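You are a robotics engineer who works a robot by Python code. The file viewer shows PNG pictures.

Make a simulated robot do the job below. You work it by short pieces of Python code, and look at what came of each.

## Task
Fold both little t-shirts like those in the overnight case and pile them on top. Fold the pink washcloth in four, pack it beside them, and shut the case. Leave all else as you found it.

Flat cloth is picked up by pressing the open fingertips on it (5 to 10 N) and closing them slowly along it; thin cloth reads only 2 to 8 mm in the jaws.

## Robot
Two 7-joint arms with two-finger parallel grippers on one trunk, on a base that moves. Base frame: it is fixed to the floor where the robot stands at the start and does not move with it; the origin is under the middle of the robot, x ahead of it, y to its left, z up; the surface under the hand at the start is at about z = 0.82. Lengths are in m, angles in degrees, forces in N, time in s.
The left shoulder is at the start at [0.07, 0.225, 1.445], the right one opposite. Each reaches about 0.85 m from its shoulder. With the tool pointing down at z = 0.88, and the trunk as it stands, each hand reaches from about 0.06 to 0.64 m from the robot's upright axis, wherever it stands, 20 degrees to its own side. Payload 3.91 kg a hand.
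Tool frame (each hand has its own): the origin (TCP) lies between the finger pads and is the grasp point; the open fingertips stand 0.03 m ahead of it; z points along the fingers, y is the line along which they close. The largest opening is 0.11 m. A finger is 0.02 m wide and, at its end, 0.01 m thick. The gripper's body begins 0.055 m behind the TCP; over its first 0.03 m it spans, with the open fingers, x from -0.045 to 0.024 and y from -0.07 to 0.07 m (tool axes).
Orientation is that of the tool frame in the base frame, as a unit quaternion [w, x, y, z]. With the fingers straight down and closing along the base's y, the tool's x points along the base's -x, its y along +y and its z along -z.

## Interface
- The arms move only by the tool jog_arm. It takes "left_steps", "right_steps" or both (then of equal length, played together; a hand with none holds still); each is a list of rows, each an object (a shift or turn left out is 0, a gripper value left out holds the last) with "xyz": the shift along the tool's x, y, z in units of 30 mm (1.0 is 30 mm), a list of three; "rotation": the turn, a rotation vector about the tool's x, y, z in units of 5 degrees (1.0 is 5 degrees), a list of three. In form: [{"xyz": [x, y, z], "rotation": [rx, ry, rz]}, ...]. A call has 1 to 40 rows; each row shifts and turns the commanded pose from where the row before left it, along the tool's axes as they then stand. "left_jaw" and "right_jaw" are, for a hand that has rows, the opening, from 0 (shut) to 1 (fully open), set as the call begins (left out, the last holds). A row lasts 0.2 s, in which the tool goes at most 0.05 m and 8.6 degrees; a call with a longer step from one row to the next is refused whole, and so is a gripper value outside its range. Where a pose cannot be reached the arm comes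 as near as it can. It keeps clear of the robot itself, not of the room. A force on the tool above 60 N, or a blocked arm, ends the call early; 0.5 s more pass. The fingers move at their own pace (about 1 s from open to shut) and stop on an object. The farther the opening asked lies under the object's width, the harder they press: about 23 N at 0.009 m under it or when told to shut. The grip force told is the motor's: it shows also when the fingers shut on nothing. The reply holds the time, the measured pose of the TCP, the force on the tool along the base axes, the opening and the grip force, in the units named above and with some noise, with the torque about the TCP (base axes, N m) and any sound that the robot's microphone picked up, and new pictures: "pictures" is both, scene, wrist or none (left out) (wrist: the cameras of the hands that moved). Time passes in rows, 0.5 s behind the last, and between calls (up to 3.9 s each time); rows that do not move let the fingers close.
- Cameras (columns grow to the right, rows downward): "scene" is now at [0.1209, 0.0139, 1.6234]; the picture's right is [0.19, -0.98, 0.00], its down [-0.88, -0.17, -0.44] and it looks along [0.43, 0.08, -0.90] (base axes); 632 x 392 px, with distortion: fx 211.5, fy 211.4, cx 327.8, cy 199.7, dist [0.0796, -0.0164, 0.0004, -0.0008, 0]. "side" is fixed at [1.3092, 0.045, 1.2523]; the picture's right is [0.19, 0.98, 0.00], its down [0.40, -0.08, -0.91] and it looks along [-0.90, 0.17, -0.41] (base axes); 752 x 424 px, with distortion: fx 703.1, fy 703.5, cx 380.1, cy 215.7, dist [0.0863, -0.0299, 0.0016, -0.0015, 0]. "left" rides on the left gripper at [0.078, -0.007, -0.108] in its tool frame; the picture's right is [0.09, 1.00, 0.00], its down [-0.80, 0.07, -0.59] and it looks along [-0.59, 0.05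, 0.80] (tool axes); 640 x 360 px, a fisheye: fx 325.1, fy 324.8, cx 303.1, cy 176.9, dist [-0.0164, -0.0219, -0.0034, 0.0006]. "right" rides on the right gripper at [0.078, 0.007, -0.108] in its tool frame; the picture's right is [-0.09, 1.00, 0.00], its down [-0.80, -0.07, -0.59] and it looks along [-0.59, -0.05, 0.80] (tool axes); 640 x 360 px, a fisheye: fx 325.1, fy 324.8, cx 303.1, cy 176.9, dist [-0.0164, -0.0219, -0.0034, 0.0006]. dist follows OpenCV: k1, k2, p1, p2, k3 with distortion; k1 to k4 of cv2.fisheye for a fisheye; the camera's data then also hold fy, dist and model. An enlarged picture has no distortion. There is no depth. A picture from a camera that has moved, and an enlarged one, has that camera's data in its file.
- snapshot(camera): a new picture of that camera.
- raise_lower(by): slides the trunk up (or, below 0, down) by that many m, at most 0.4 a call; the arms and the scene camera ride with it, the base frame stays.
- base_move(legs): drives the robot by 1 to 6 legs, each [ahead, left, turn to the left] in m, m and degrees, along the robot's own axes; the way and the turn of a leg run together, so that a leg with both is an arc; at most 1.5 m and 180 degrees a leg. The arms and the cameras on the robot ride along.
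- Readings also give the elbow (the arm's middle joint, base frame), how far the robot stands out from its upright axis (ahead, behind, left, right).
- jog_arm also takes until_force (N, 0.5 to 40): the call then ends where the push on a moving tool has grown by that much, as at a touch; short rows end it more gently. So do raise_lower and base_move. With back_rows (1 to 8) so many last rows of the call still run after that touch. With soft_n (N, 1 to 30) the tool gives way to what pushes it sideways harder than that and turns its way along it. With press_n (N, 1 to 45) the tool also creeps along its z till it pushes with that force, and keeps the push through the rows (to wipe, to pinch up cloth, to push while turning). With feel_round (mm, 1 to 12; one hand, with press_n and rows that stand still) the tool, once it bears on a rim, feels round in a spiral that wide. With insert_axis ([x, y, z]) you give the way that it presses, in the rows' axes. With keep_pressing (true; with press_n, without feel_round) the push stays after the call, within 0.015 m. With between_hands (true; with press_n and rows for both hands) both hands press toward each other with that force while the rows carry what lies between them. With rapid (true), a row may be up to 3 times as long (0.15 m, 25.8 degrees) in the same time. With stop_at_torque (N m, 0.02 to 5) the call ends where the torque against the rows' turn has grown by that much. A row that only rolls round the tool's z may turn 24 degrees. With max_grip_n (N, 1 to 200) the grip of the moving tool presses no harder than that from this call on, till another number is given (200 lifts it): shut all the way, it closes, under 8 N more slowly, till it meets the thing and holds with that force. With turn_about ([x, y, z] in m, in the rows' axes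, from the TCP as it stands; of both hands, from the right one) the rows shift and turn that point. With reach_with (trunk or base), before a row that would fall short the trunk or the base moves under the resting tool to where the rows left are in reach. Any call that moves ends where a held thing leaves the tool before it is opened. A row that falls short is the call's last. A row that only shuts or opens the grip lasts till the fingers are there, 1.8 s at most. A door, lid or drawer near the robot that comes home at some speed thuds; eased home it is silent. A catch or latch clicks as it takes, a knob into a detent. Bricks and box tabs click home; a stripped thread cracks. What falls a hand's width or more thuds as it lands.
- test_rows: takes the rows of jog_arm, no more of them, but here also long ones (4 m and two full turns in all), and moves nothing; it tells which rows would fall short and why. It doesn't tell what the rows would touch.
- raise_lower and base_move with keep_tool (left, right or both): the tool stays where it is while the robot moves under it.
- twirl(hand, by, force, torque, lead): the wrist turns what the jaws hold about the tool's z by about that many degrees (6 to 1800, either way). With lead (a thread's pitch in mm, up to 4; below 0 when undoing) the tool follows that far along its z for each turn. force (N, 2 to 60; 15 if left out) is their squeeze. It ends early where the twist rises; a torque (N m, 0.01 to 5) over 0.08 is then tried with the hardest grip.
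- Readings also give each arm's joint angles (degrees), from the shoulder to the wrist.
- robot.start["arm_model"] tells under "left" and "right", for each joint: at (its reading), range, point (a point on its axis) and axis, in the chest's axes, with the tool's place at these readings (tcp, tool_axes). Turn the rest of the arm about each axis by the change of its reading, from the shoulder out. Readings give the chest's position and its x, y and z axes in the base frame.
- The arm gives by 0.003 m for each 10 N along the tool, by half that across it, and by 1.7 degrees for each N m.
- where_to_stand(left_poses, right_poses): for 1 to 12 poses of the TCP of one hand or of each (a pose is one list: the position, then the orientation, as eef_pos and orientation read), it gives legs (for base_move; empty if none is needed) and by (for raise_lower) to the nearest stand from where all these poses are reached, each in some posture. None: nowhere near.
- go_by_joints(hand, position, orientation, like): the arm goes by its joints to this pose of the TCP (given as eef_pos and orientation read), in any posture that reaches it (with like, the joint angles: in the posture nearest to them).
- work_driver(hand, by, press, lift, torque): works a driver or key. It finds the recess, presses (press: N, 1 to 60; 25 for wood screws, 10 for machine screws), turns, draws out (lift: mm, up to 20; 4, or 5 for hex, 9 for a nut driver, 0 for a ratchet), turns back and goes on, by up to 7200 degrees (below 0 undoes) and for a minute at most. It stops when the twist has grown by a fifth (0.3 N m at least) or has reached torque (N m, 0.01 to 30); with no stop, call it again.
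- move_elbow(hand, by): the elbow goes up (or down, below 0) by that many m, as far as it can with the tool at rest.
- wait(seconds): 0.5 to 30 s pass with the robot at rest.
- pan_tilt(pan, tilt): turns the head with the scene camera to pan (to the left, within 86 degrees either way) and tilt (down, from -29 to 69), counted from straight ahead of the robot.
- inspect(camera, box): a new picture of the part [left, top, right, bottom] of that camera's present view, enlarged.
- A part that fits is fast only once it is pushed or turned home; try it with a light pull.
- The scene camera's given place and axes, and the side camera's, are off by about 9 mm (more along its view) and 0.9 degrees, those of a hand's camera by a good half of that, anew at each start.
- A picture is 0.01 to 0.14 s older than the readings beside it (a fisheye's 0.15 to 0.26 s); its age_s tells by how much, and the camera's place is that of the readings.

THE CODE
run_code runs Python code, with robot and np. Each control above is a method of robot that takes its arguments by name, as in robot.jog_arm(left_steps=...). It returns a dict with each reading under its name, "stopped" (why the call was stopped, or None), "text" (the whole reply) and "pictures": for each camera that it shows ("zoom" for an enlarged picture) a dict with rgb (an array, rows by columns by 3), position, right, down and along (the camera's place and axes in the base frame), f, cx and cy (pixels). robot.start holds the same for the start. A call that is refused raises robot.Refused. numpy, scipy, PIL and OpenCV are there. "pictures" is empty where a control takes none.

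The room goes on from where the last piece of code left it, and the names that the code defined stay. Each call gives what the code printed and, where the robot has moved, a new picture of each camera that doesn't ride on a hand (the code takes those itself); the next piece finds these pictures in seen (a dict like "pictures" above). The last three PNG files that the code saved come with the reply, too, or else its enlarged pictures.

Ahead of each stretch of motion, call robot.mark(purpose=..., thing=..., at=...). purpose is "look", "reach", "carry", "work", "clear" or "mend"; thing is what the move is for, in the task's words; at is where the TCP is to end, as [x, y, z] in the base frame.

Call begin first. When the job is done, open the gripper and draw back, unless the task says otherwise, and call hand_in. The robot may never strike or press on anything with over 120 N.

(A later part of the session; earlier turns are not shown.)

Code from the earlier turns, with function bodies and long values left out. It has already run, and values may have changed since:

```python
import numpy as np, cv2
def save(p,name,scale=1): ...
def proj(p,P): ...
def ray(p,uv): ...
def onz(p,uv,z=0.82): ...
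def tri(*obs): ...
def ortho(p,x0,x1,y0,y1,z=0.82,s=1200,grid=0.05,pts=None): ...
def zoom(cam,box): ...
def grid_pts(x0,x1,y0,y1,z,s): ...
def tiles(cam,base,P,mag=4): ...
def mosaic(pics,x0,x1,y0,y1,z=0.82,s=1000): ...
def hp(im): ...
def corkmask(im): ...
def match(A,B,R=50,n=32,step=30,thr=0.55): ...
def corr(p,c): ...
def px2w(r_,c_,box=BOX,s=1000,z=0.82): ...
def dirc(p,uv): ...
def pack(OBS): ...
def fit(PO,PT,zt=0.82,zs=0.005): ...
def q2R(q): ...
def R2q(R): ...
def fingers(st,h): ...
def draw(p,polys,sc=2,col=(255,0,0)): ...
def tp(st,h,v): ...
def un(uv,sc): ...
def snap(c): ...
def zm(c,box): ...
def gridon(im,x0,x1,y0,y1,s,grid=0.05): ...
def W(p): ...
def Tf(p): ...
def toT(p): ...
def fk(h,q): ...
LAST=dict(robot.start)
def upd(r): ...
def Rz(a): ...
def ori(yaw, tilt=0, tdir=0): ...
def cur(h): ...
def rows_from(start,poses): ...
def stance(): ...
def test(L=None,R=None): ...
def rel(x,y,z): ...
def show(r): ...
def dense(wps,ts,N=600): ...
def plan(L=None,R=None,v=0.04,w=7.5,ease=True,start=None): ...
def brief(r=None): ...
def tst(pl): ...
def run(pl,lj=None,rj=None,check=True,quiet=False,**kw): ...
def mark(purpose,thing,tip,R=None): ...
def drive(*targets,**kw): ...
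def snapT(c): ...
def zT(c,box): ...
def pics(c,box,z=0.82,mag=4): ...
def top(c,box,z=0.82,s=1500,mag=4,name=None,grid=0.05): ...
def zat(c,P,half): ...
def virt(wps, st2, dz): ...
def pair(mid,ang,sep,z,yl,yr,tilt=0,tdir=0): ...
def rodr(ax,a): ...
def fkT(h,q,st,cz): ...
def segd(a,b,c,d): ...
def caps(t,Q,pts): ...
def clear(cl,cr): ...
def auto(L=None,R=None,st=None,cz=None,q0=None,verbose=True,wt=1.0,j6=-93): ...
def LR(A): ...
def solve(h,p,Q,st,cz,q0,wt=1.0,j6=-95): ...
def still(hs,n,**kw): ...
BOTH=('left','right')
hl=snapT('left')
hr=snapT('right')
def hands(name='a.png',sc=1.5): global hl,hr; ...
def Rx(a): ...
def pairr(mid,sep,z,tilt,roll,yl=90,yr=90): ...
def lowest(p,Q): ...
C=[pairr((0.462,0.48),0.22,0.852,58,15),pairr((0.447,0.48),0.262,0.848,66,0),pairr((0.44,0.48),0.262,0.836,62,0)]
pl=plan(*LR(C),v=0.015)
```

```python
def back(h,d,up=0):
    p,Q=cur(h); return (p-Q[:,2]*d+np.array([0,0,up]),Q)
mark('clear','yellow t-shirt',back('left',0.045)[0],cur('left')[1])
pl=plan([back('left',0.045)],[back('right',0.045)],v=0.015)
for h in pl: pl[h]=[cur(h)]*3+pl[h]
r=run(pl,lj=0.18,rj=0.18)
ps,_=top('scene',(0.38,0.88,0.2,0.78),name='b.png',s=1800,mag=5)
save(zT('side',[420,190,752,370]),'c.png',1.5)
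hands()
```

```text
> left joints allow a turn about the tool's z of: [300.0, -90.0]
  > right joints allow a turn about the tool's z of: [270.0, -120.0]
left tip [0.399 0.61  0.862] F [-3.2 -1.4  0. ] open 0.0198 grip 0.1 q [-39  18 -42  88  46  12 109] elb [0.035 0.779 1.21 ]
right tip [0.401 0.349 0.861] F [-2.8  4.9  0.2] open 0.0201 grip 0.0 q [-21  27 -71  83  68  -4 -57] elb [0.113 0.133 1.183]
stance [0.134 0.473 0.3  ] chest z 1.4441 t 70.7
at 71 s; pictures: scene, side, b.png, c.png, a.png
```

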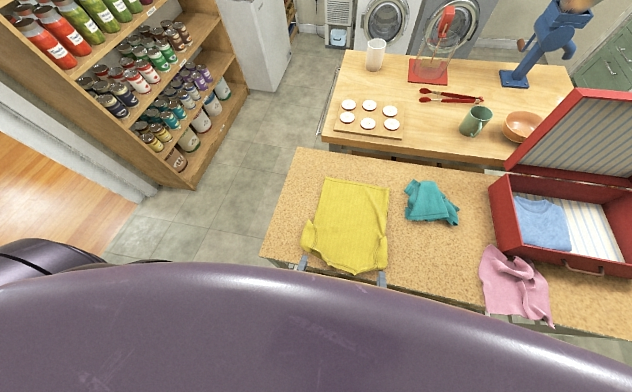

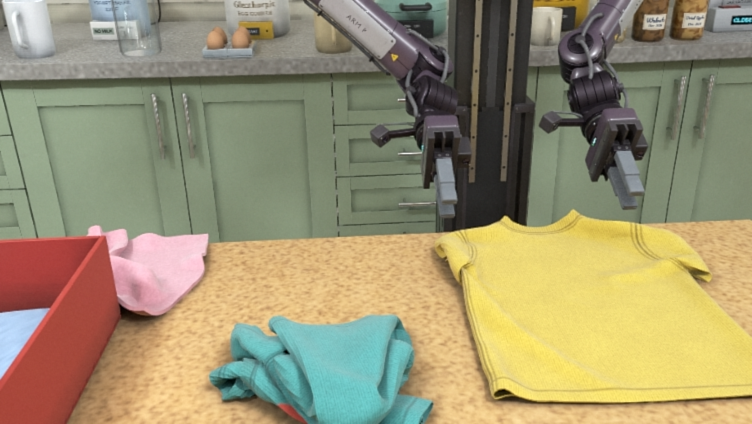

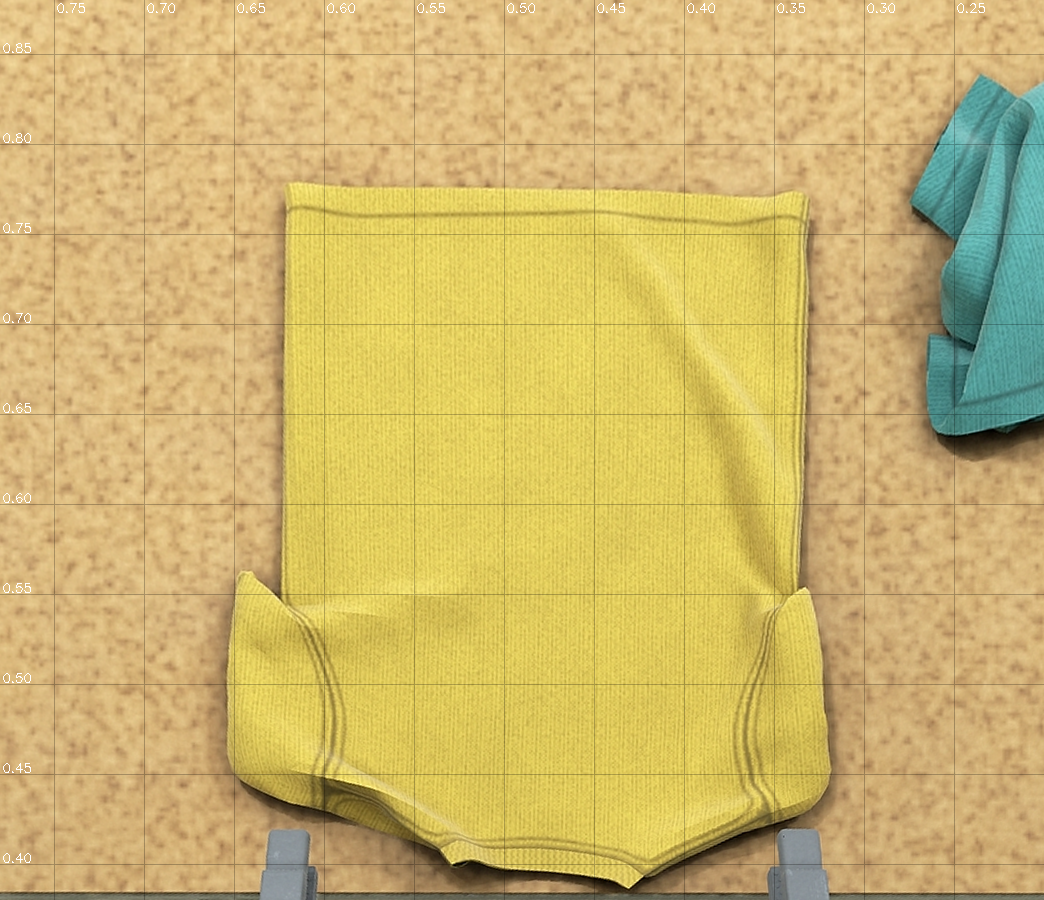

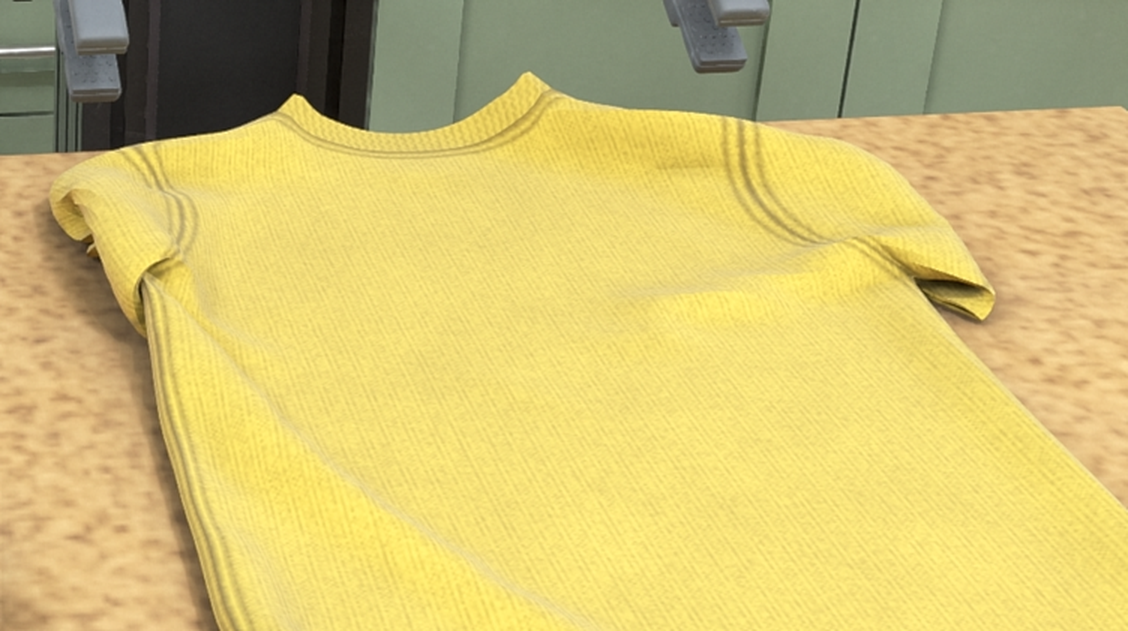

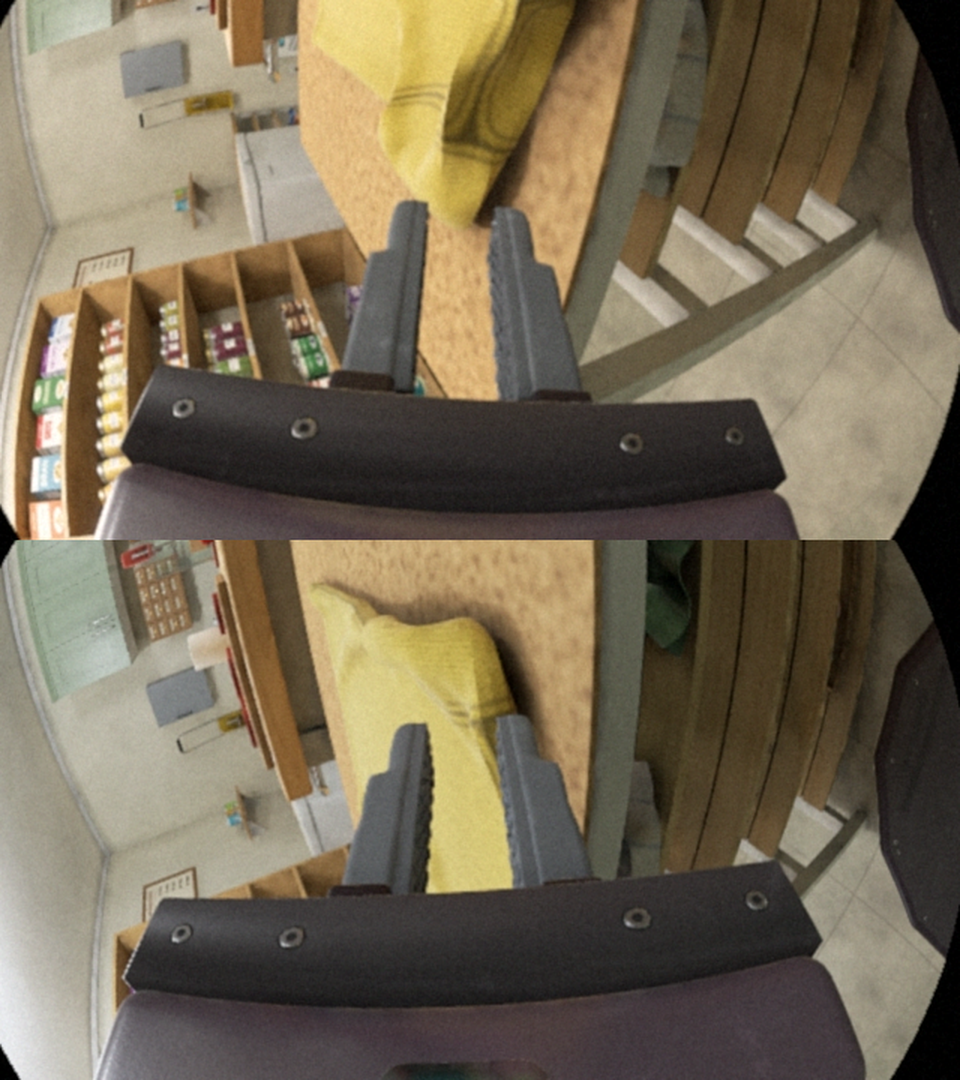

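```python
Q0=ori(0)
seqL=[((0.50,0.64,0.822),(0.75,0.607,0.822)),((0.50,0.58,0.89),(0.75,0.575,0.865)),((0.50,0.515,0.845),(0.75,0.54,0.84))]
seqR=[((0.49,0.35,0.822),(0.75,0.363,0.822)),((0.49,0.40,0.89),(0.75,0.40,0.865)),((0.49,0.46,0.845),(0.75,0.435,0.84))]
qn={'left':[5,0,-10,95,0,-92,0],'right':[40,0,-10,50,0,-85,40]}
for st2,cz in[((0.16,0.30,42),1.30),((0.16,0.27,42),1.28),((0.16,0.33,50),1.32)]:
    print(st2,cz)
    auto([(a,Q0) for a,b in seqL+seqR],[(b,Q0) for a,b in seqL+seqR],st=st2,cz=cz,q0=qn,j6=-100)
```

```text
(0.16, 0.3, 42) 1.3
0  l e0.000 dev  5 q[ 10  -5 -25  87   1 -93 -18] elbz 1.01 r e0.000 dev  0 q[ 43  -4  -4  41   0 -84  48] elbz 1.10 clr 0.114
1  l e0.000 dev 17 q[  2  -2 -33 106   0 -92 -10] elbz 1.00 r e0.000 dev  0 q[ 37  -2  -3  59   0 -95  46] elbz 1.07 clr 0.112
2  l e0.000 dev 10 q[  3  -3 -41  98   0 -92   0] elbz 1.00 r e0.000 dev  0 q[ 31   0  -1  64   0 -94  43] elbz 1.05 clr 0.092
3  l e0.000 dev 10 q[  7  -6 -68  90   0 -89  26] elbz 1.01 r e0.000 dev  4 q[  6   3  15  92  -1 -95  29] elbz 1.01 clr 0.035
4  l e0.000 dev 16 q[  4  -1 -59 106  -2 -93  21] elbz 1.00 r e0.000 dev  8 q[  8   4   9  97  -3 -98  36] elbz 1.01 clr 0.041
5  l e0.000 dev 10 q[  2  -2 -49  99   0 -92   7] elbz 1.00 r e0.000 dev  3 q[ 15   3   7  85  -1 -97  36] elbz 1.02 clr 0.084
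(0.16, 0.27, 42) 1.28
0  l e0.000 dev  8 q[ 10  -6 -20  89   2 -94 -24] elbz 0.99 r e0.000 dev  0 q[ 50  -6  -5  32   0 -83  50] elbz 1.11 clr 0.117
1  l e0.000 dev 19 q[  2  -3 -28 109   1 -93 -16] elbz 0.98 r e0.000 dev  0 q[ 42  -4  -4  53   0 -95  48] elbz 1.07 clr 0.123
2  l e0.000 dev 13 q[  3  -2 -38 102   0 -92  -4] elbz 0.98 r e0.000 dev  0 q[ 36  -2  -3  59   0 -95  45] elbz 1.05 clr 0.101
3  l e0.000 dev  9 q[  5  -6 -60  94  -1 -93  20] elbz 0.99 r e0.000 dev  6 q[  9   4  11  92  -2 -97  34] elbz 0.99 clr 0.040
4  l e0.000 dev 19 q[  1   0 -54 111  -1 -93  13] elbz 0.98 r e0.000 dev 10 q[ 11   4   6  97  -3 -99  39] elbz 0.99 clr 0.056
5  l e0.000 dev 13 q[  1  -1 -45 104   0 -92   3] elbz 0.98 r e0.000 dev  4 q[ 18   2   4  84  -2 -98  39] elbz 1.00 clr 0.094
(0.16, 0.33, 50) 1.32
0  l e0.000 dev  8 q[ 15  -6 -42  78  -1 -88  -7] elbz 1.04 r e0.000 dev  0 q[ 29   3   4  59   0 -89  45] elbz 1.07 clr 0.111
1  l e0.000 dev 13 q[  7  -6 -44  96   0 -92  -6] elbz 1.03 r e0.000 dev  0 q[ 24   3   7  73   0 -98  42] elbz 1.06 clr 0.091
2  l e0.000 dev 10 q[ 11  -6 -57  87   0 -90   8] elbz 1.03 r e0.000 dev  0 q[ 19   4  10  76   0 -96  39] elbz 1.04 clr 0.062
3  l e0.001 dev 19 q[  8  -6 -78  86  -3 -76  31] elbz 1.03 r e0.000 dev  4 q[ -1   1  30  97  -1 -93  21] elbz 1.02 clr 0.023
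4  l e0.000 dev 16 q[  9  -6 -72  96   0 -91  23] elbz 1.03 r e0.000 dev  8 q[ -1   3  23 103  -2 -95  30] elbz 1.02 clr 0.016
5  l e0.000 dev 10 q[  9  -6 -64  89   0 -90  14] elbz 1.03 r e0.000 dev  3 q[  5   3  21  93  -1 -96  31] elbz 1.02 clr 0.065
at 71 s; pictures: none, as the robot has not moved
```

```python
for seq,st2,cz in[(seqR,(0.16,0.24,25),1.32),(seqR,(0.16,0.27,28),1.34),(seqL,(0.16,0.42,28),1.32),(seqL,(0.16,0.44,28),1.34)]:
    print(st2,cz)
    auto([(a,Q0) for a,b in seq],[(b,Q0) for a,b in seq],st=st2,cz=cz,q0=qn,j6=-100)
```

```text
(0.16, 0.24, 25) 1.32
0  l e0.000 dev  4 q[ -1   2 -44  99   0 -93  20] elbz 1.02 r e0.000 dev  0 q[ 29  -5  -8  59   0 -89  35] elbz 1.07 clr 0.065
1  l e0.000 dev 14 q[ -8   7 -37 117   0 -92  13] elbz 1.02 r e0.000 dev  3 q[ 33  -6 -14  61   0 -92  40] elbz 1.08 clr 0.089
2  l e0.000 dev  8 q[ -8   4 -27 108   0 -92   2] elbz 1.02 r e0.000 dev  9 q[ 34  -6 -21  55  -3 -83  49] elbz 1.08 clr 0.101
(0.16, 0.27, 28) 1.34
0  l e0.000 dev  0 q[  3  -4 -49  89   0 -93  21] elbz 1.04 r e0.000 dev  0 q[ 23  -1  -3  65   0 -88  32] elbz 1.07 clr 0.043
1  l e0.000 dev 11 q[ -3   5 -45 109  -1 -93  18] elbz 1.04 r e0.000 dev  0 q[ 27  -3  -6  66   0 -93  35] elbz 1.08 clr 0.078
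2  l e0.000 dev  5 q[ -3   2 -34 101   0 -92   6] elbz 1.04 r e0.000 dev  0 q[ 32  -5  -9  54   0 -87  38] elbz 1.10 clr 0.110
(0.16, 0.42, 28) 1.32
0  l e0.000 dev  4 q[ -2   1 -29  99   0 -92   1] elbz 1.02 r e0.000 dev  3 q[ 34  -6 -12  51  -1 -85  43] elbz 1.09 clr 0.106
1  l e0.000 dev 14 q[ -5   4 -39 113   0 -92  11] elbz 1.02 r e0.000 dev  0 q[ 31  -5  -8  64   0 -95  37] elbz 1.07 clr 0.084
2  l e0.000 dev  7 q[  2   0 -49  99  -1 -93  23] elbz 1.02 r e0.000 dev  0 q[ 26  -3  -6  67   0 -93  34] elbz 1.06 clr 0.053
(0.16, 0.44, 28) 1.34
0  l e0.000 dev  1 q[  0   0 -32  93   0 -92   4] elbz 1.04 r e0.000 dev  0 q[ 33  -6  -9  49   0 -83  38] elbz 1.10 clr 0.104
1  l e0.000 dev 11 q[ -3   3 -42 108  -1 -93  15] elbz 1.04 r e0.000 dev  0 q[ 28  -4  -7  65   0 -93  36] elbz 1.09 clr 0.079
2  l e0.000 dev  3 q[  3  -3 -51  92  -1 -94  24] elbz 1.04 r e0.000 dev  0 q[ 24  -2  -4  67   0 -91  32] elbz 1.07 clr 0.036
at 71 s; pictures: none, as the robot has not moved
```

```python
st2=(0.16,0.245,25); cz2=1.33; dz=cz2-LAST['chest position'][2]
gN=np.array([0.483,0.340]); gF=np.array([0.745,0.346])
tL=virt([([*gN,0.87],Q0)],st2,dz); tR=virt([([*gF,0.87],Q0)],st2,dz)
L=[([0.47,0.60,0.93],ori(55,35,0))]+tL; R_=[([0.52,0.33,0.94],ori(45,35,0))]+tR
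L,R_,q=auto(L,R_,j6=-98)
pl=plan(L,R_); print(len(pl['left']),tst(pl))
mark('reach','yellow t-shirt, right side',[*gN,0.822])
r=run(pl,lj=0.40,rj=0.31)
r=drive(st2)
r=upd(robot.raise_lower(by=dz)); brief(r)
hands()
```

```text
0  l e0.000 dev  1 q[-36  15 -31 117  32 -42  56] elbz 1.20 r e0.000 dev  1 q[-30  13 -26 116  28 -48 -43] elbz 1.18 clr 0.138
1  l e0.000 dev 10 q[ -1   7 -50 108  -2 -93  28] elbz 1.14 r e0.000 dev  2 q[ 24  -3  -8  73  -1 -95  34] elbz 1.18 clr 0.070
19 every row is in reach
  > left joints allow a turn about the tool's z of: [170.0, -200.0]
  > right joints allow a turn about the tool's z of: [210.0, 0.0]
left tip [0.469 0.425 0.984] F [-1.   1.2  1.2] open 0.0437 grip 0.2 q [ -1   7 -50 109  -3 -93  30] elb [0.211 0.724 1.145]
right tip [0.708 0.321 0.983] F [0.2 0.2 1.5] open 0.0342 grip 0.1 q [ 25  -3 -16  71  37 -95   3] elb [0.351 0.273 1.182]
stance [0.134 0.473 0.3  ] chest z 1.4444 t 75.7
left tip [0.484 0.34  0.984] F [-0.9  0.2  0.7] open 0.0437 grip 0.0 q [ -1   7 -50 109  -4 -93  30] elb [0.127 0.502 1.145]
right tip [0.745 0.345 0.983] F [-0.3 -0.4  0.5] open 0.0342 grip 0.1 q [ 26  -3 -16  71  37 -95   4] elb [0.441 0.151 1.183]
stance [ 0.161  0.247 24.2  ] chest z 1.4444 t 77.7
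left tip [0.484 0.337 0.871] F [-1.7 -0.4  1.3] open 0.0437 grip 0.0 q [ -1   7 -50 109  -3 -93  30] elb [0.127 0.502 1.031]
right tip [0.745 0.342 0.87 ] F [-0.4 -0.5  0.8] open 0.0342 grip 0.1 q [ 26  -3 -16  71  37 -95   4] elb [0.442 0.15  1.069]
stance [ 0.161  0.24  24.6  ] chest z 1.3306 t 79.7
at 80 s; pictures: scene, side, a.png
```

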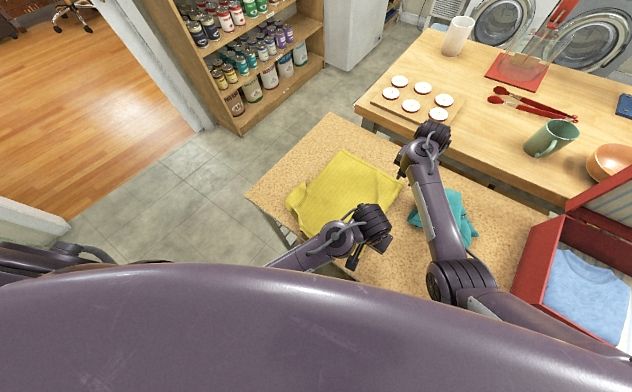

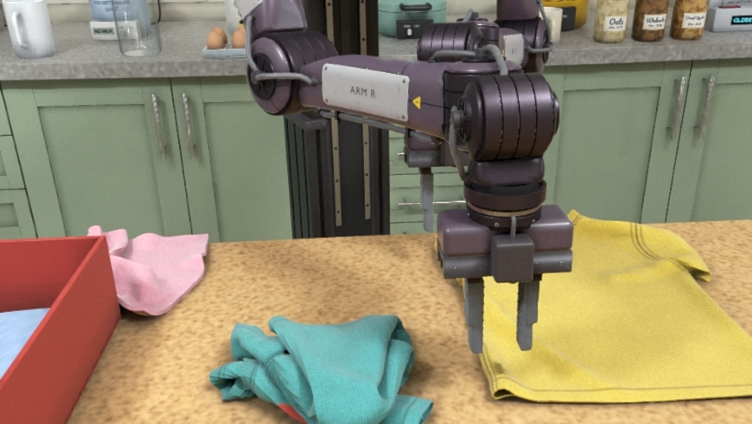

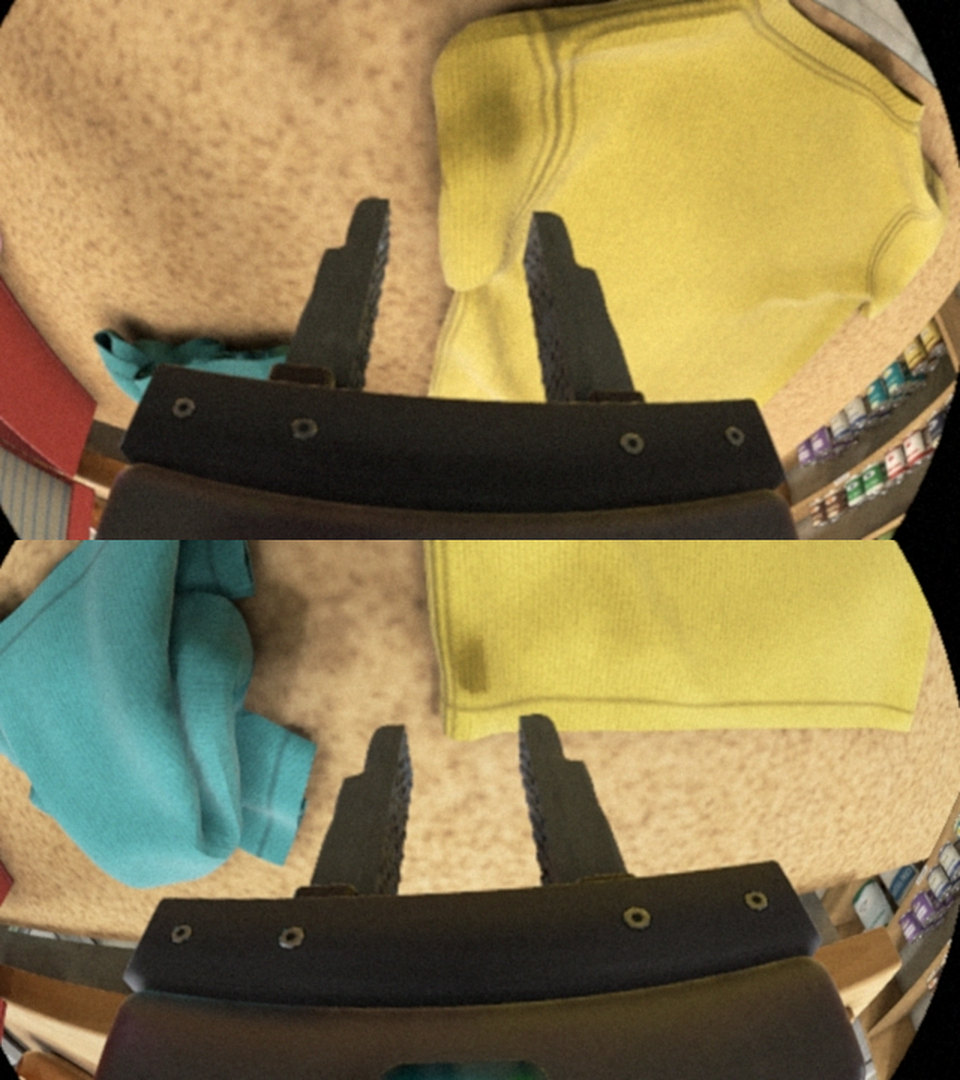

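```python
def fing(p,Q,o,z=None):
    out=[]
    for s in(1,-1):
        P=[np.asarray(p,float)+Q@np.array([x,s*(o/2+y),0]) for x,y in[(-.01,0),(.01,0),(.01,.01),(-.01,.01)]]
        out.append(P)
    return out
def topd(ps,box,z=0.82,s=2500,polys=(),grid=0.02):
    im=gridon(mosaic(ps,*box,z=z,s=s),*box,s,grid)
    for pl in polys:
        cv2.polylines(im,[np.array([[(box[3]-q[1])*s,(box[1]-q[0])*s] for q in pl]).round().astype(np.int32)],True,(255,0,0),1)
    return im
a=topd([hl],(0.40,0.60,0.24,0.46),z=0.835,polys=fing([*gN,0],Q0,0.044))
b=topd([hr],(0.64,0.84,0.24,0.46),z=0.826,polys=fing([*gF,0],Q0,0.034))
save(np.hstack([a,b]),'a.png')
save(zT('left',[230,0,420,200]),'b.png',1.3)
Qn=ori(0,2,-25)
Lw=[([*gN,0.82],Q0),([0.483,0.375,0.885],Q0),([0.483,0.42,0.885],Q0),([0.483,0.47,0.845],Q0)]
Rw=[([*gF,0.82],Q0),([0.745,0.365,0.858],Q0),([0.745,0.39,0.862],Q0),([0.745,0.42,0.84],Q0)]
L,R_,q=auto(Lw,Rw,j6=-98); print(tst(plan(L,R_)))
```

```text
0  l e0.000 dev  3 q[ -1   3 -46  98  -1 -91  23] elbz 1.03 r e0.000 dev  0 q[ 27  -4  -8  61   0 -88  33] elbz 1.07 clr 0.065
1  l e0.000 dev 13 q[ -6  10 -43 115  -2 -91  22] elbz 1.03 r e0.000 dev  0 q[ 29  -5  -9  64   0 -93  35] elbz 1.08 clr 0.087
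2  l e0.000 dev 13 q[-11   8 -33 116   0 -90   9] elbz 1.03 r e0.000 dev  2 q[ 31  -6 -13  61   0 -92  39] elbz 1.09 clr 0.112
3  l e0.000 dev  8 q[-10   5 -25 109   0 -90   1] elbz 1.03 r e0.000 dev  7 q[ 32  -6 -19  56  -3 -83  47] elbz 1.09 clr 0.114
every row is in reach
at 80 s; pictures: scene, side, a.png, b.png
```

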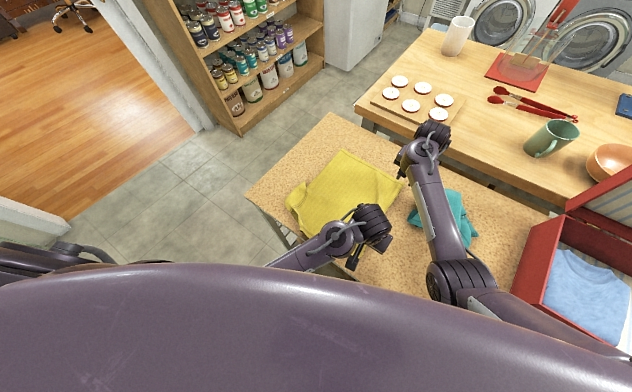

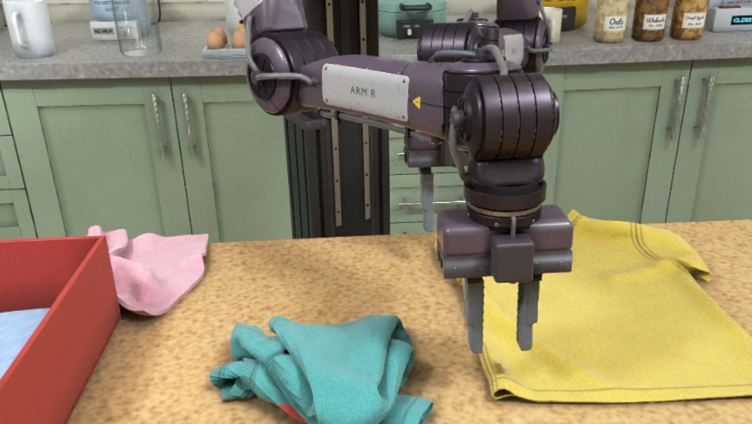

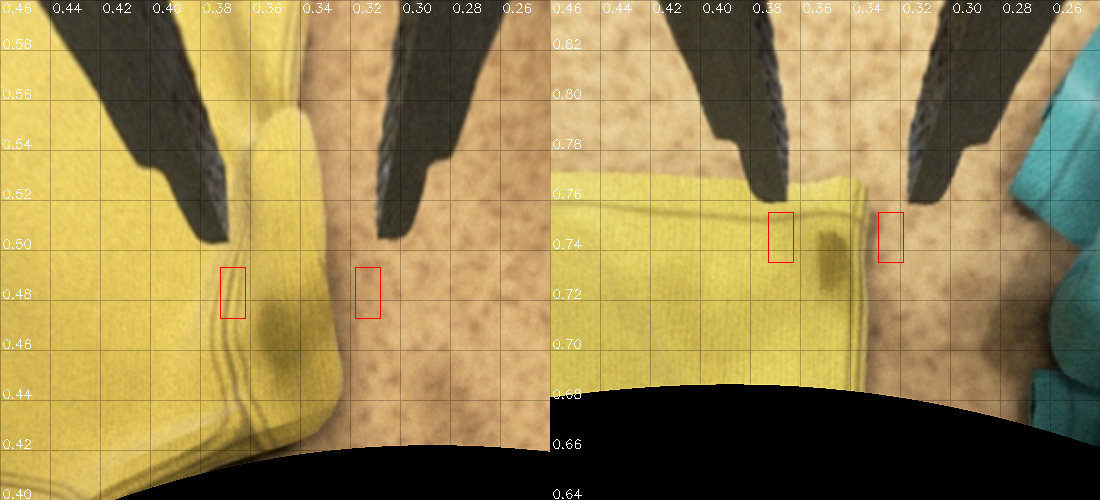

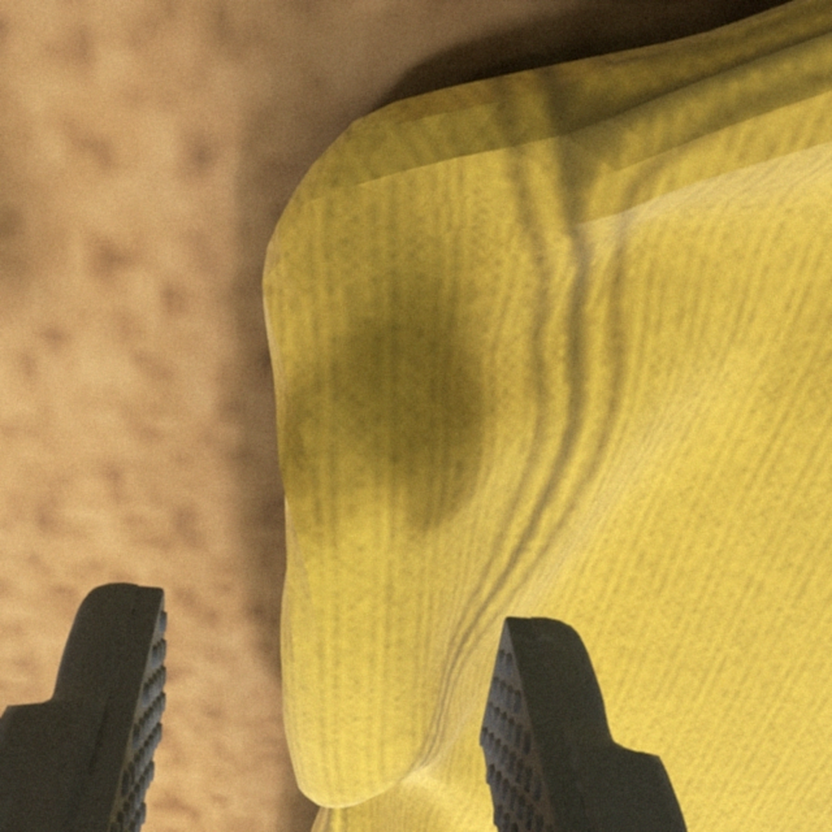

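```python
gN=np.array([0.483,0.338]); gF=np.array([0.745,0.347])
Qn=ori(0,3,0)
r=run(plan([([*gN,0.832],Qn)],[([*gF,0.827],Q0)],v=0.015),quiet=True)
r=still(BOTH,6,press_n=7)
r=still(BOTH,7,press_n=7,left_jaw=0,right_jaw=0,max_grip_n=25)
hands()
ps,_=top('scene',(0.38,0.88,0.2,0.78),name='b.png',s=1800,mag=4)
save(zT('side',[420,200,752,424]),'c.png',1.5)
```

```text
> left joints allow a turn about the tool's z of: [160.0, -210.0]
  > right joints allow a turn about the tool's z of: [50.0, -350.0]
left tip [0.483 0.338 0.826] F [-0.3  0.3  2.9] open 0.0437 grip 0.0 q [ -1   3 -47  98  -4 -93  26] elb [0.139 0.482 1.03 ]
right tip [0.745 0.347 0.822] F [-1.5 -0.1  5.8] open 0.0342 grip 0.0 q [ 27  -7 -10  60  34 -87   3] elb [0.44  0.17  1.075]
stance [ 0.161  0.24  24.6  ] chest z 1.3307 t 82.4
  > left joints allow a turn about the tool's z of: [170.0, -210.0]
  > right joints allow a turn about the tool's z of: [50.0, -350.0]
left tip [0.484 0.339 0.825] F [-1.4  1.3  9.7] open 0.0061 grip 22.5 q [ -1   3 -47  98  -3 -93  26] elb [0.14  0.483 1.03 ]
right tip [0.745 0.348 0.822] F [-1.3 -0.1  6.1] open 0.003 grip 23.3 q [ 27  -7 -10  60  34 -87   3] elb [0.44  0.171 1.076]
stance [ 0.161  0.24  24.6  ] chest z 1.3307 t 85.2
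at 88 s; pictures: scene, side, a.png, b.png, c.png
```

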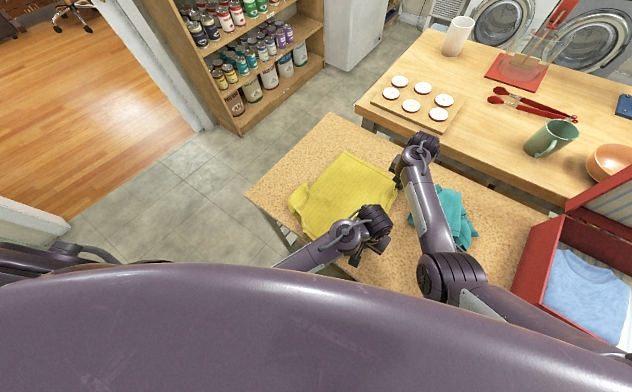

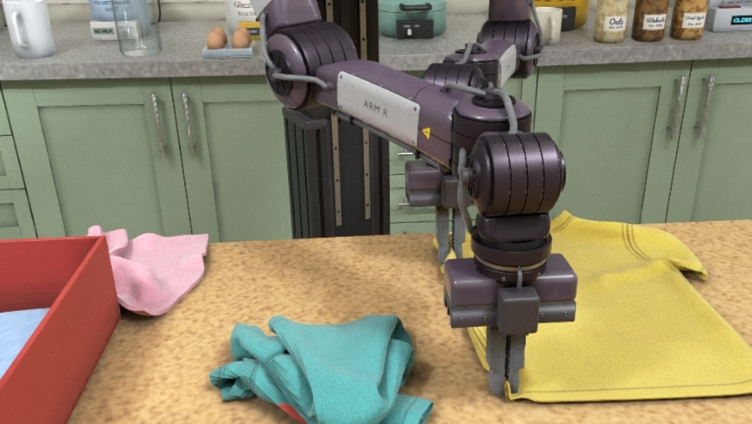

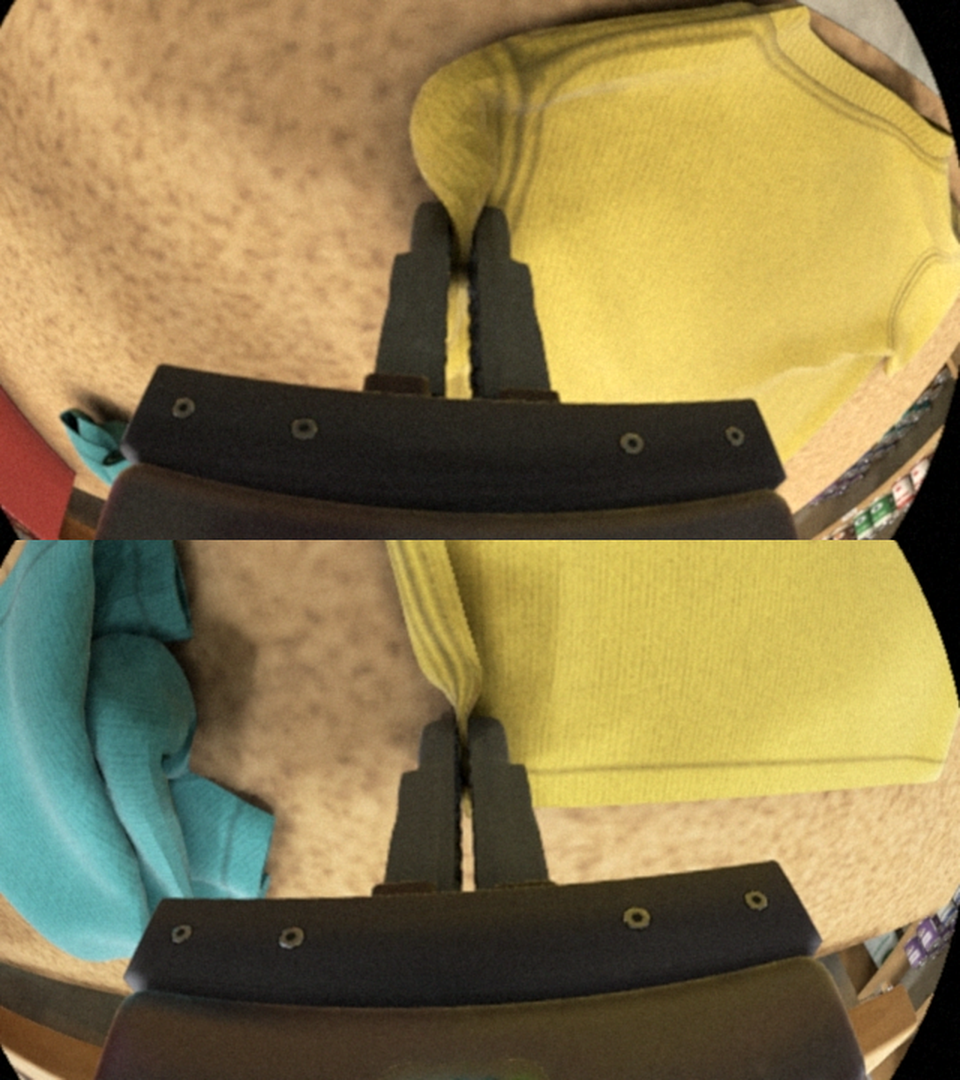

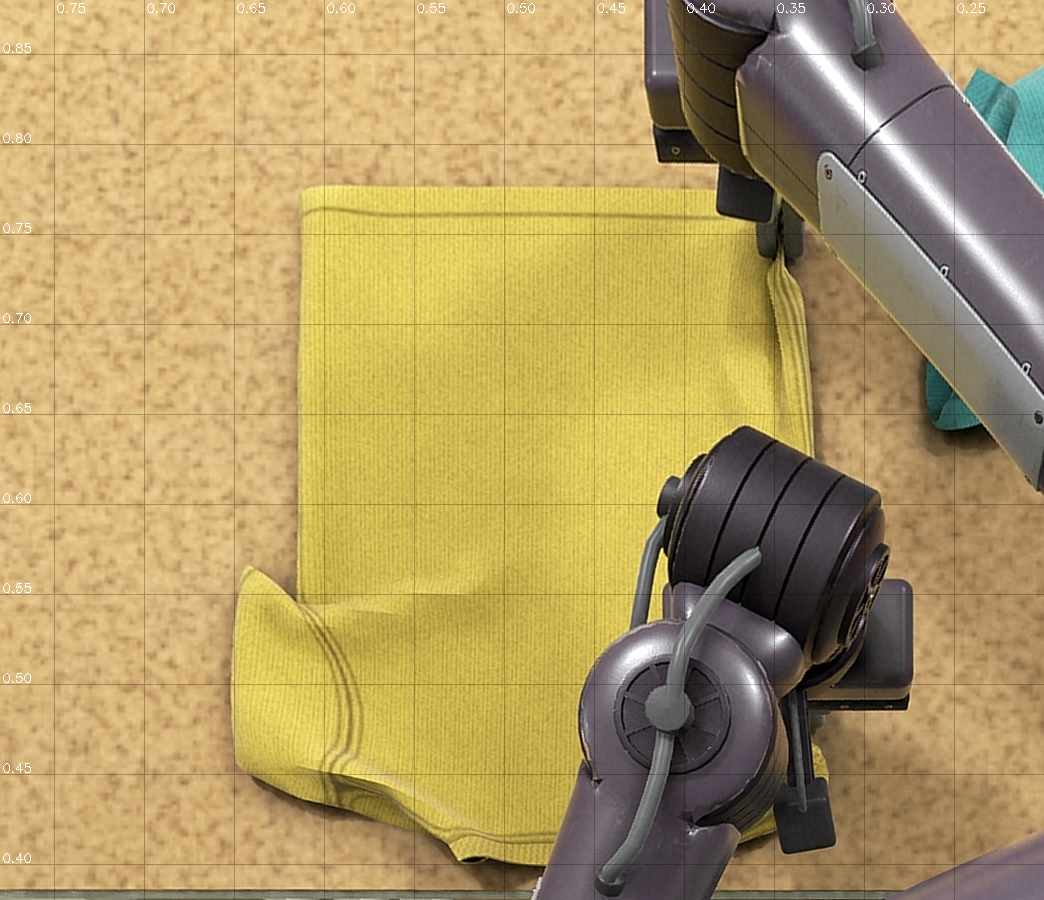

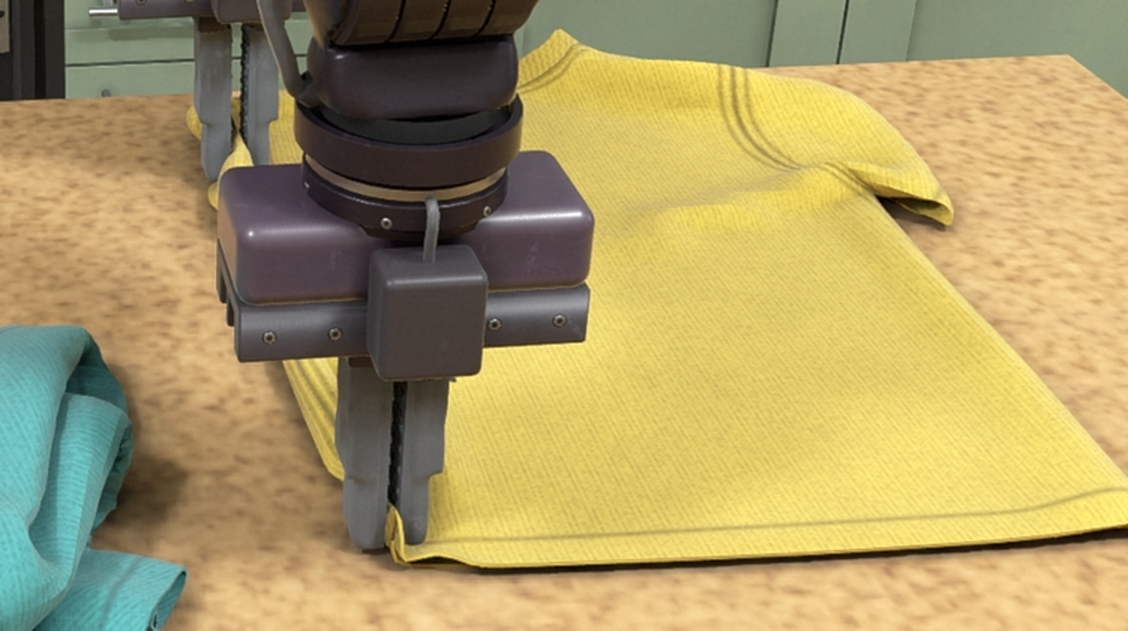

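```python
Lw=[([0.483,0.357,0.865],Q0),([0.483,0.397,0.884],Q0),([0.483,0.428,0.868],Q0),([0.483,0.438,0.848],Q0)]
Rw=[([0.746,0.362,0.855],Q0),([0.746,0.395,0.872],Q0),([0.746,0.42,0.859],Q0),([0.746,0.428,0.843],Q0)]
L,R_,q=auto(Lw,Rw,j6=-98,verbose=False)
mark('work','yellow t-shirt, fold the right side in',Lw[-1][0])
r=run(plan(L,R_,v=0.016))
hands()
ps,_=top('scene',(0.38,0.88,0.2,0.78),name='b.png',s=1800,mag=4)
save(zT('side',[420,200,752,424]),'c.png',1.5)
```

```text
> left joints allow a turn about the tool's z of: [240.0, -220.0]
  > right joints allow a turn about the tool's z of: [0.0, -350.0]
left tip [0.482 0.438 0.845] F [-1.  -0.8  1. ] open 0.0061 grip 22.4 q [-10   6 -30 110  -7 -90  13] elb [0.093 0.484 1.032]
right tip [0.746 0.427 0.84 ] F [-0.5  0.4  1.3] open 0.003 grip 23.4 q [ 32 -11 -20  54  32 -81  15] elb [0.446 0.199 1.091]
stance [ 0.161  0.24  24.6  ] chest z 1.3298 t 91.2
at 91 s; pictures: scene, side, a.png, b.png, c.png
```

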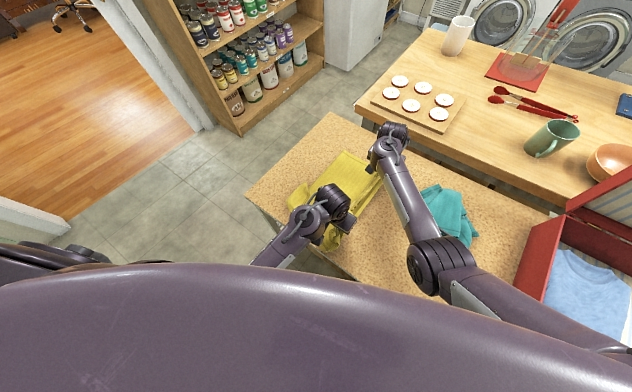

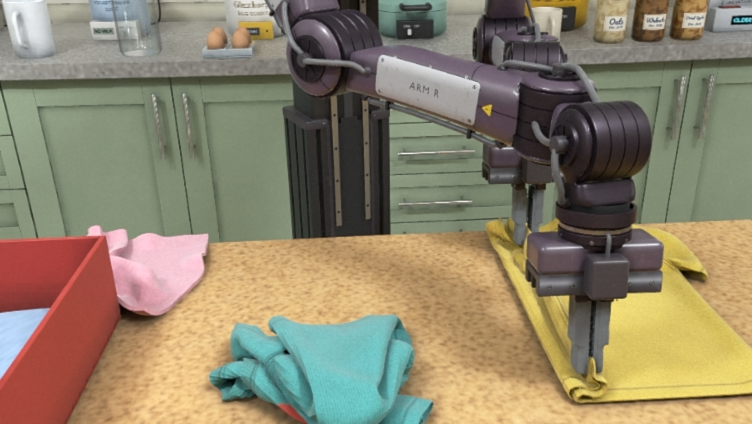

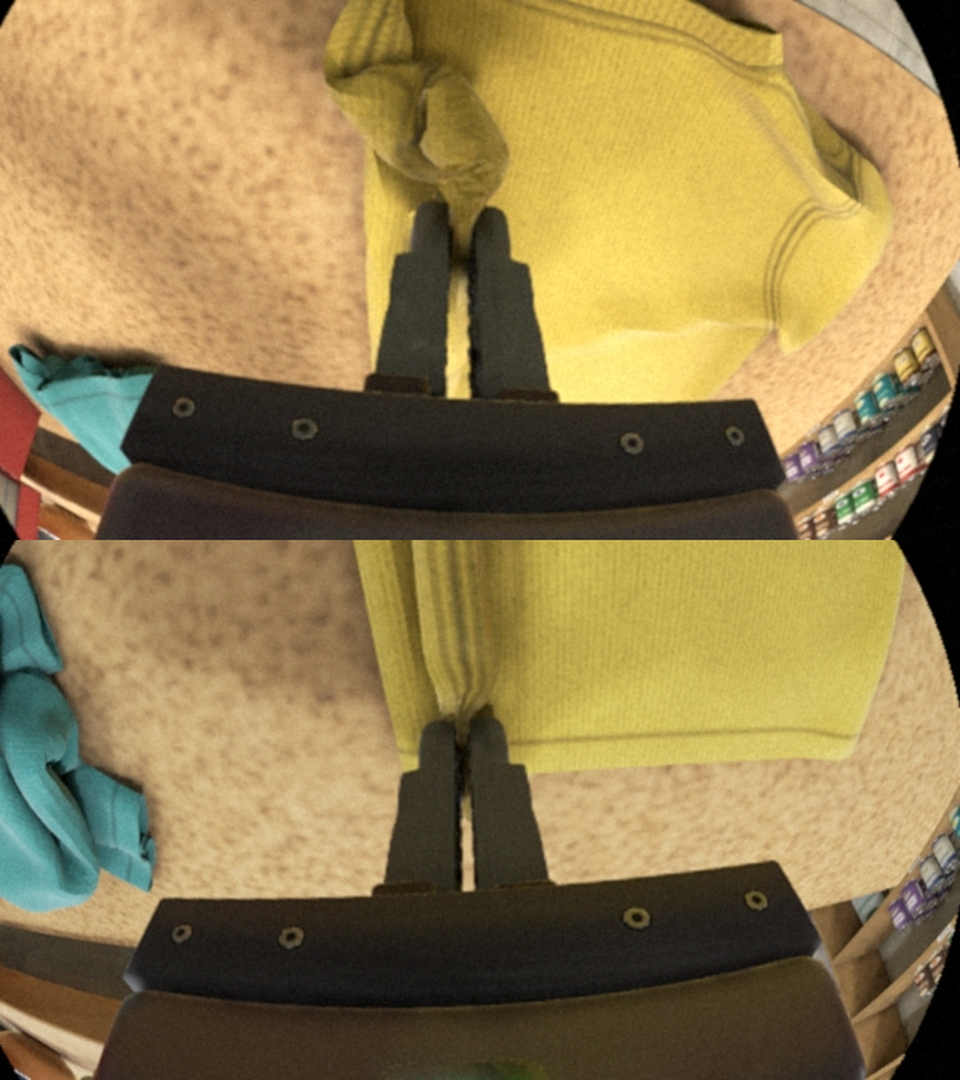

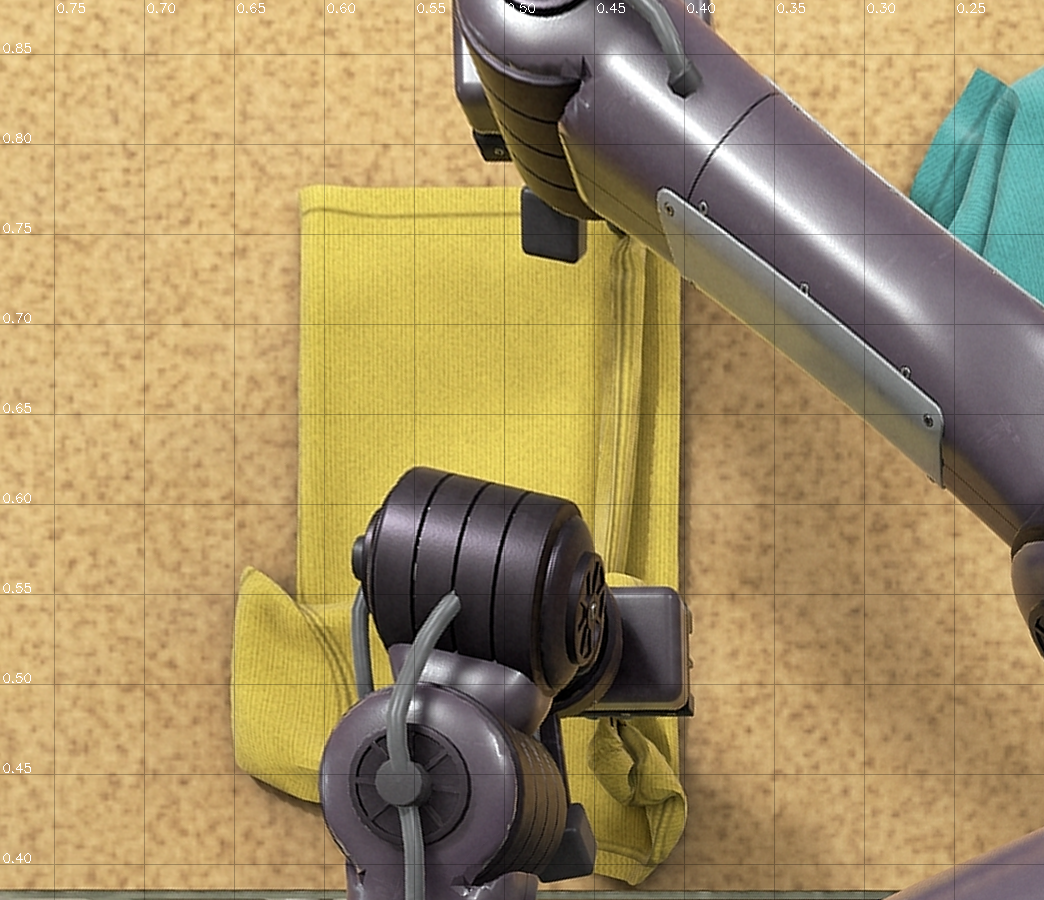

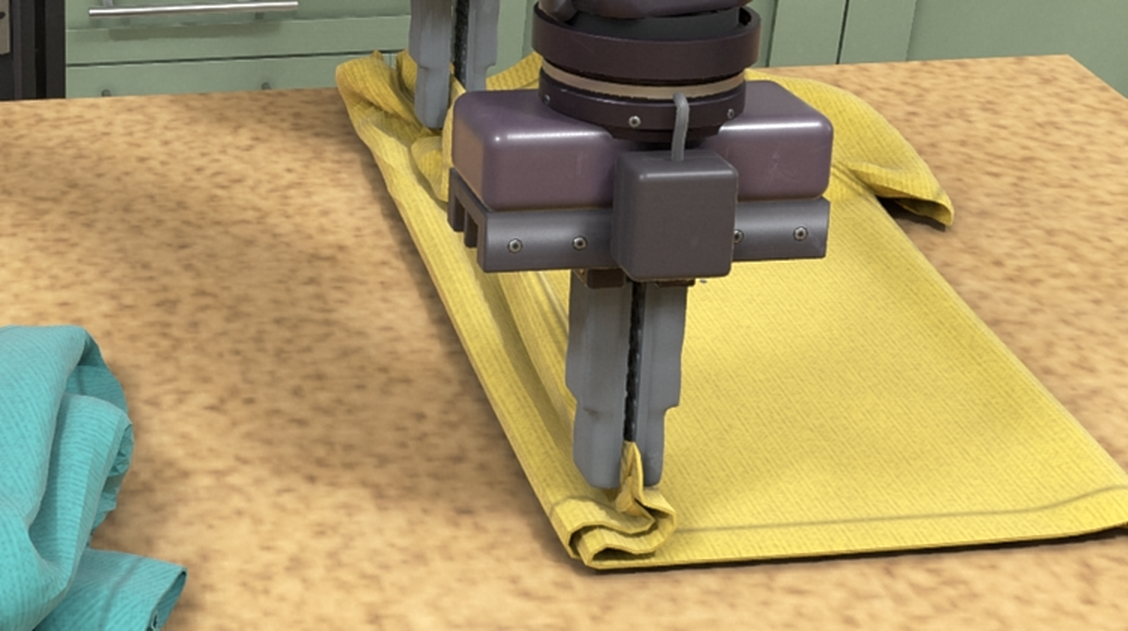

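```python
Lw=[([0.481,0.460,0.846],Q0)]; Rw=[([0.747,0.449,0.839],Q0)]
L,R_,q=auto(Lw,Rw,j6=-98)
r=run(plan(L,R_,v=0.012))
save(zT('side',[520,300,700,424]),'a.png',1.2)
mark('clear','yellow t-shirt',[0.481,0.475,0.90])
Lw=[([0.481,0.475,0.885],Q0)]; Rw=[([0.747,0.464,0.88],Q0)]
L,R_,q=auto(Lw,Rw,j6=-98)
pl=plan(L,R_,v=0.012)
for h in pl: pl[h]=[cur(h)]*2+pl[h]
r=run(pl,lj=0.40,rj=0.31)
hands('b.png')
save(zT('side',[420,200,752,424]),'c.png',1.5)
```

```text
0  l e0.000 dev  8 q[-10   5 -26 109   0 -90   2] elbz 1.03 r e0.000 dev 11 q[ 34  -6 -24  54  -7 -78  55] elbz 1.09 clr 0.100
  > left joints allow a turn about the tool's z of: [230.0, -230.0]
  > right joints allow a turn about the tool's z of: [10.0, -360.0]
left tip [0.481 0.46  0.846] F [0.2 0.1 0.5] open 0.0061 grip 22.8 q [-11   6 -26 110  -8 -90  10] elb [0.088 0.482 1.033]
right tip [0.747 0.449 0.839] F [-0.7 -0.6  1. ] open 0.003 grip 23.1 q [ 31  -9 -23  56  16 -78  32] elb [0.447 0.188 1.086]
stance [ 0.161  0.24  24.6  ] chest z 1.3303 t 92.7
0  l e0.000 dev 13 q[-13   6 -24 117   0 -90   0] elbz 1.03 r e0.000 dev 14 q[ 34  -6 -27  59  -4 -82  55] elbz 1.10 clr 0.103
  > left joints allow a turn about the tool's z of: [150.0, -220.0]
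  > right joints allow a turn about the tool's z of: [30.0, -360.0]
left tip [0.482 0.476 0.885] F [-0.9 -1.1 -0.7] open 0.0441 grip 0.1 q [-14   5 -22 118  -9 -90   7] elb [0.075 0.475 1.035]
right tip [0.747 0.464 0.88 ] F [-1.   0.7  0.7] open 0.0338 grip 0.1 q [ 32  -8 -27  62  19 -83  33] elb [0.451 0.189 1.089]
stance [ 0.161  0.24  24.6  ] chest z 1.3303 t 95.2
at 95 s; pictures: scene, side, a.png, b.png, c.png
```

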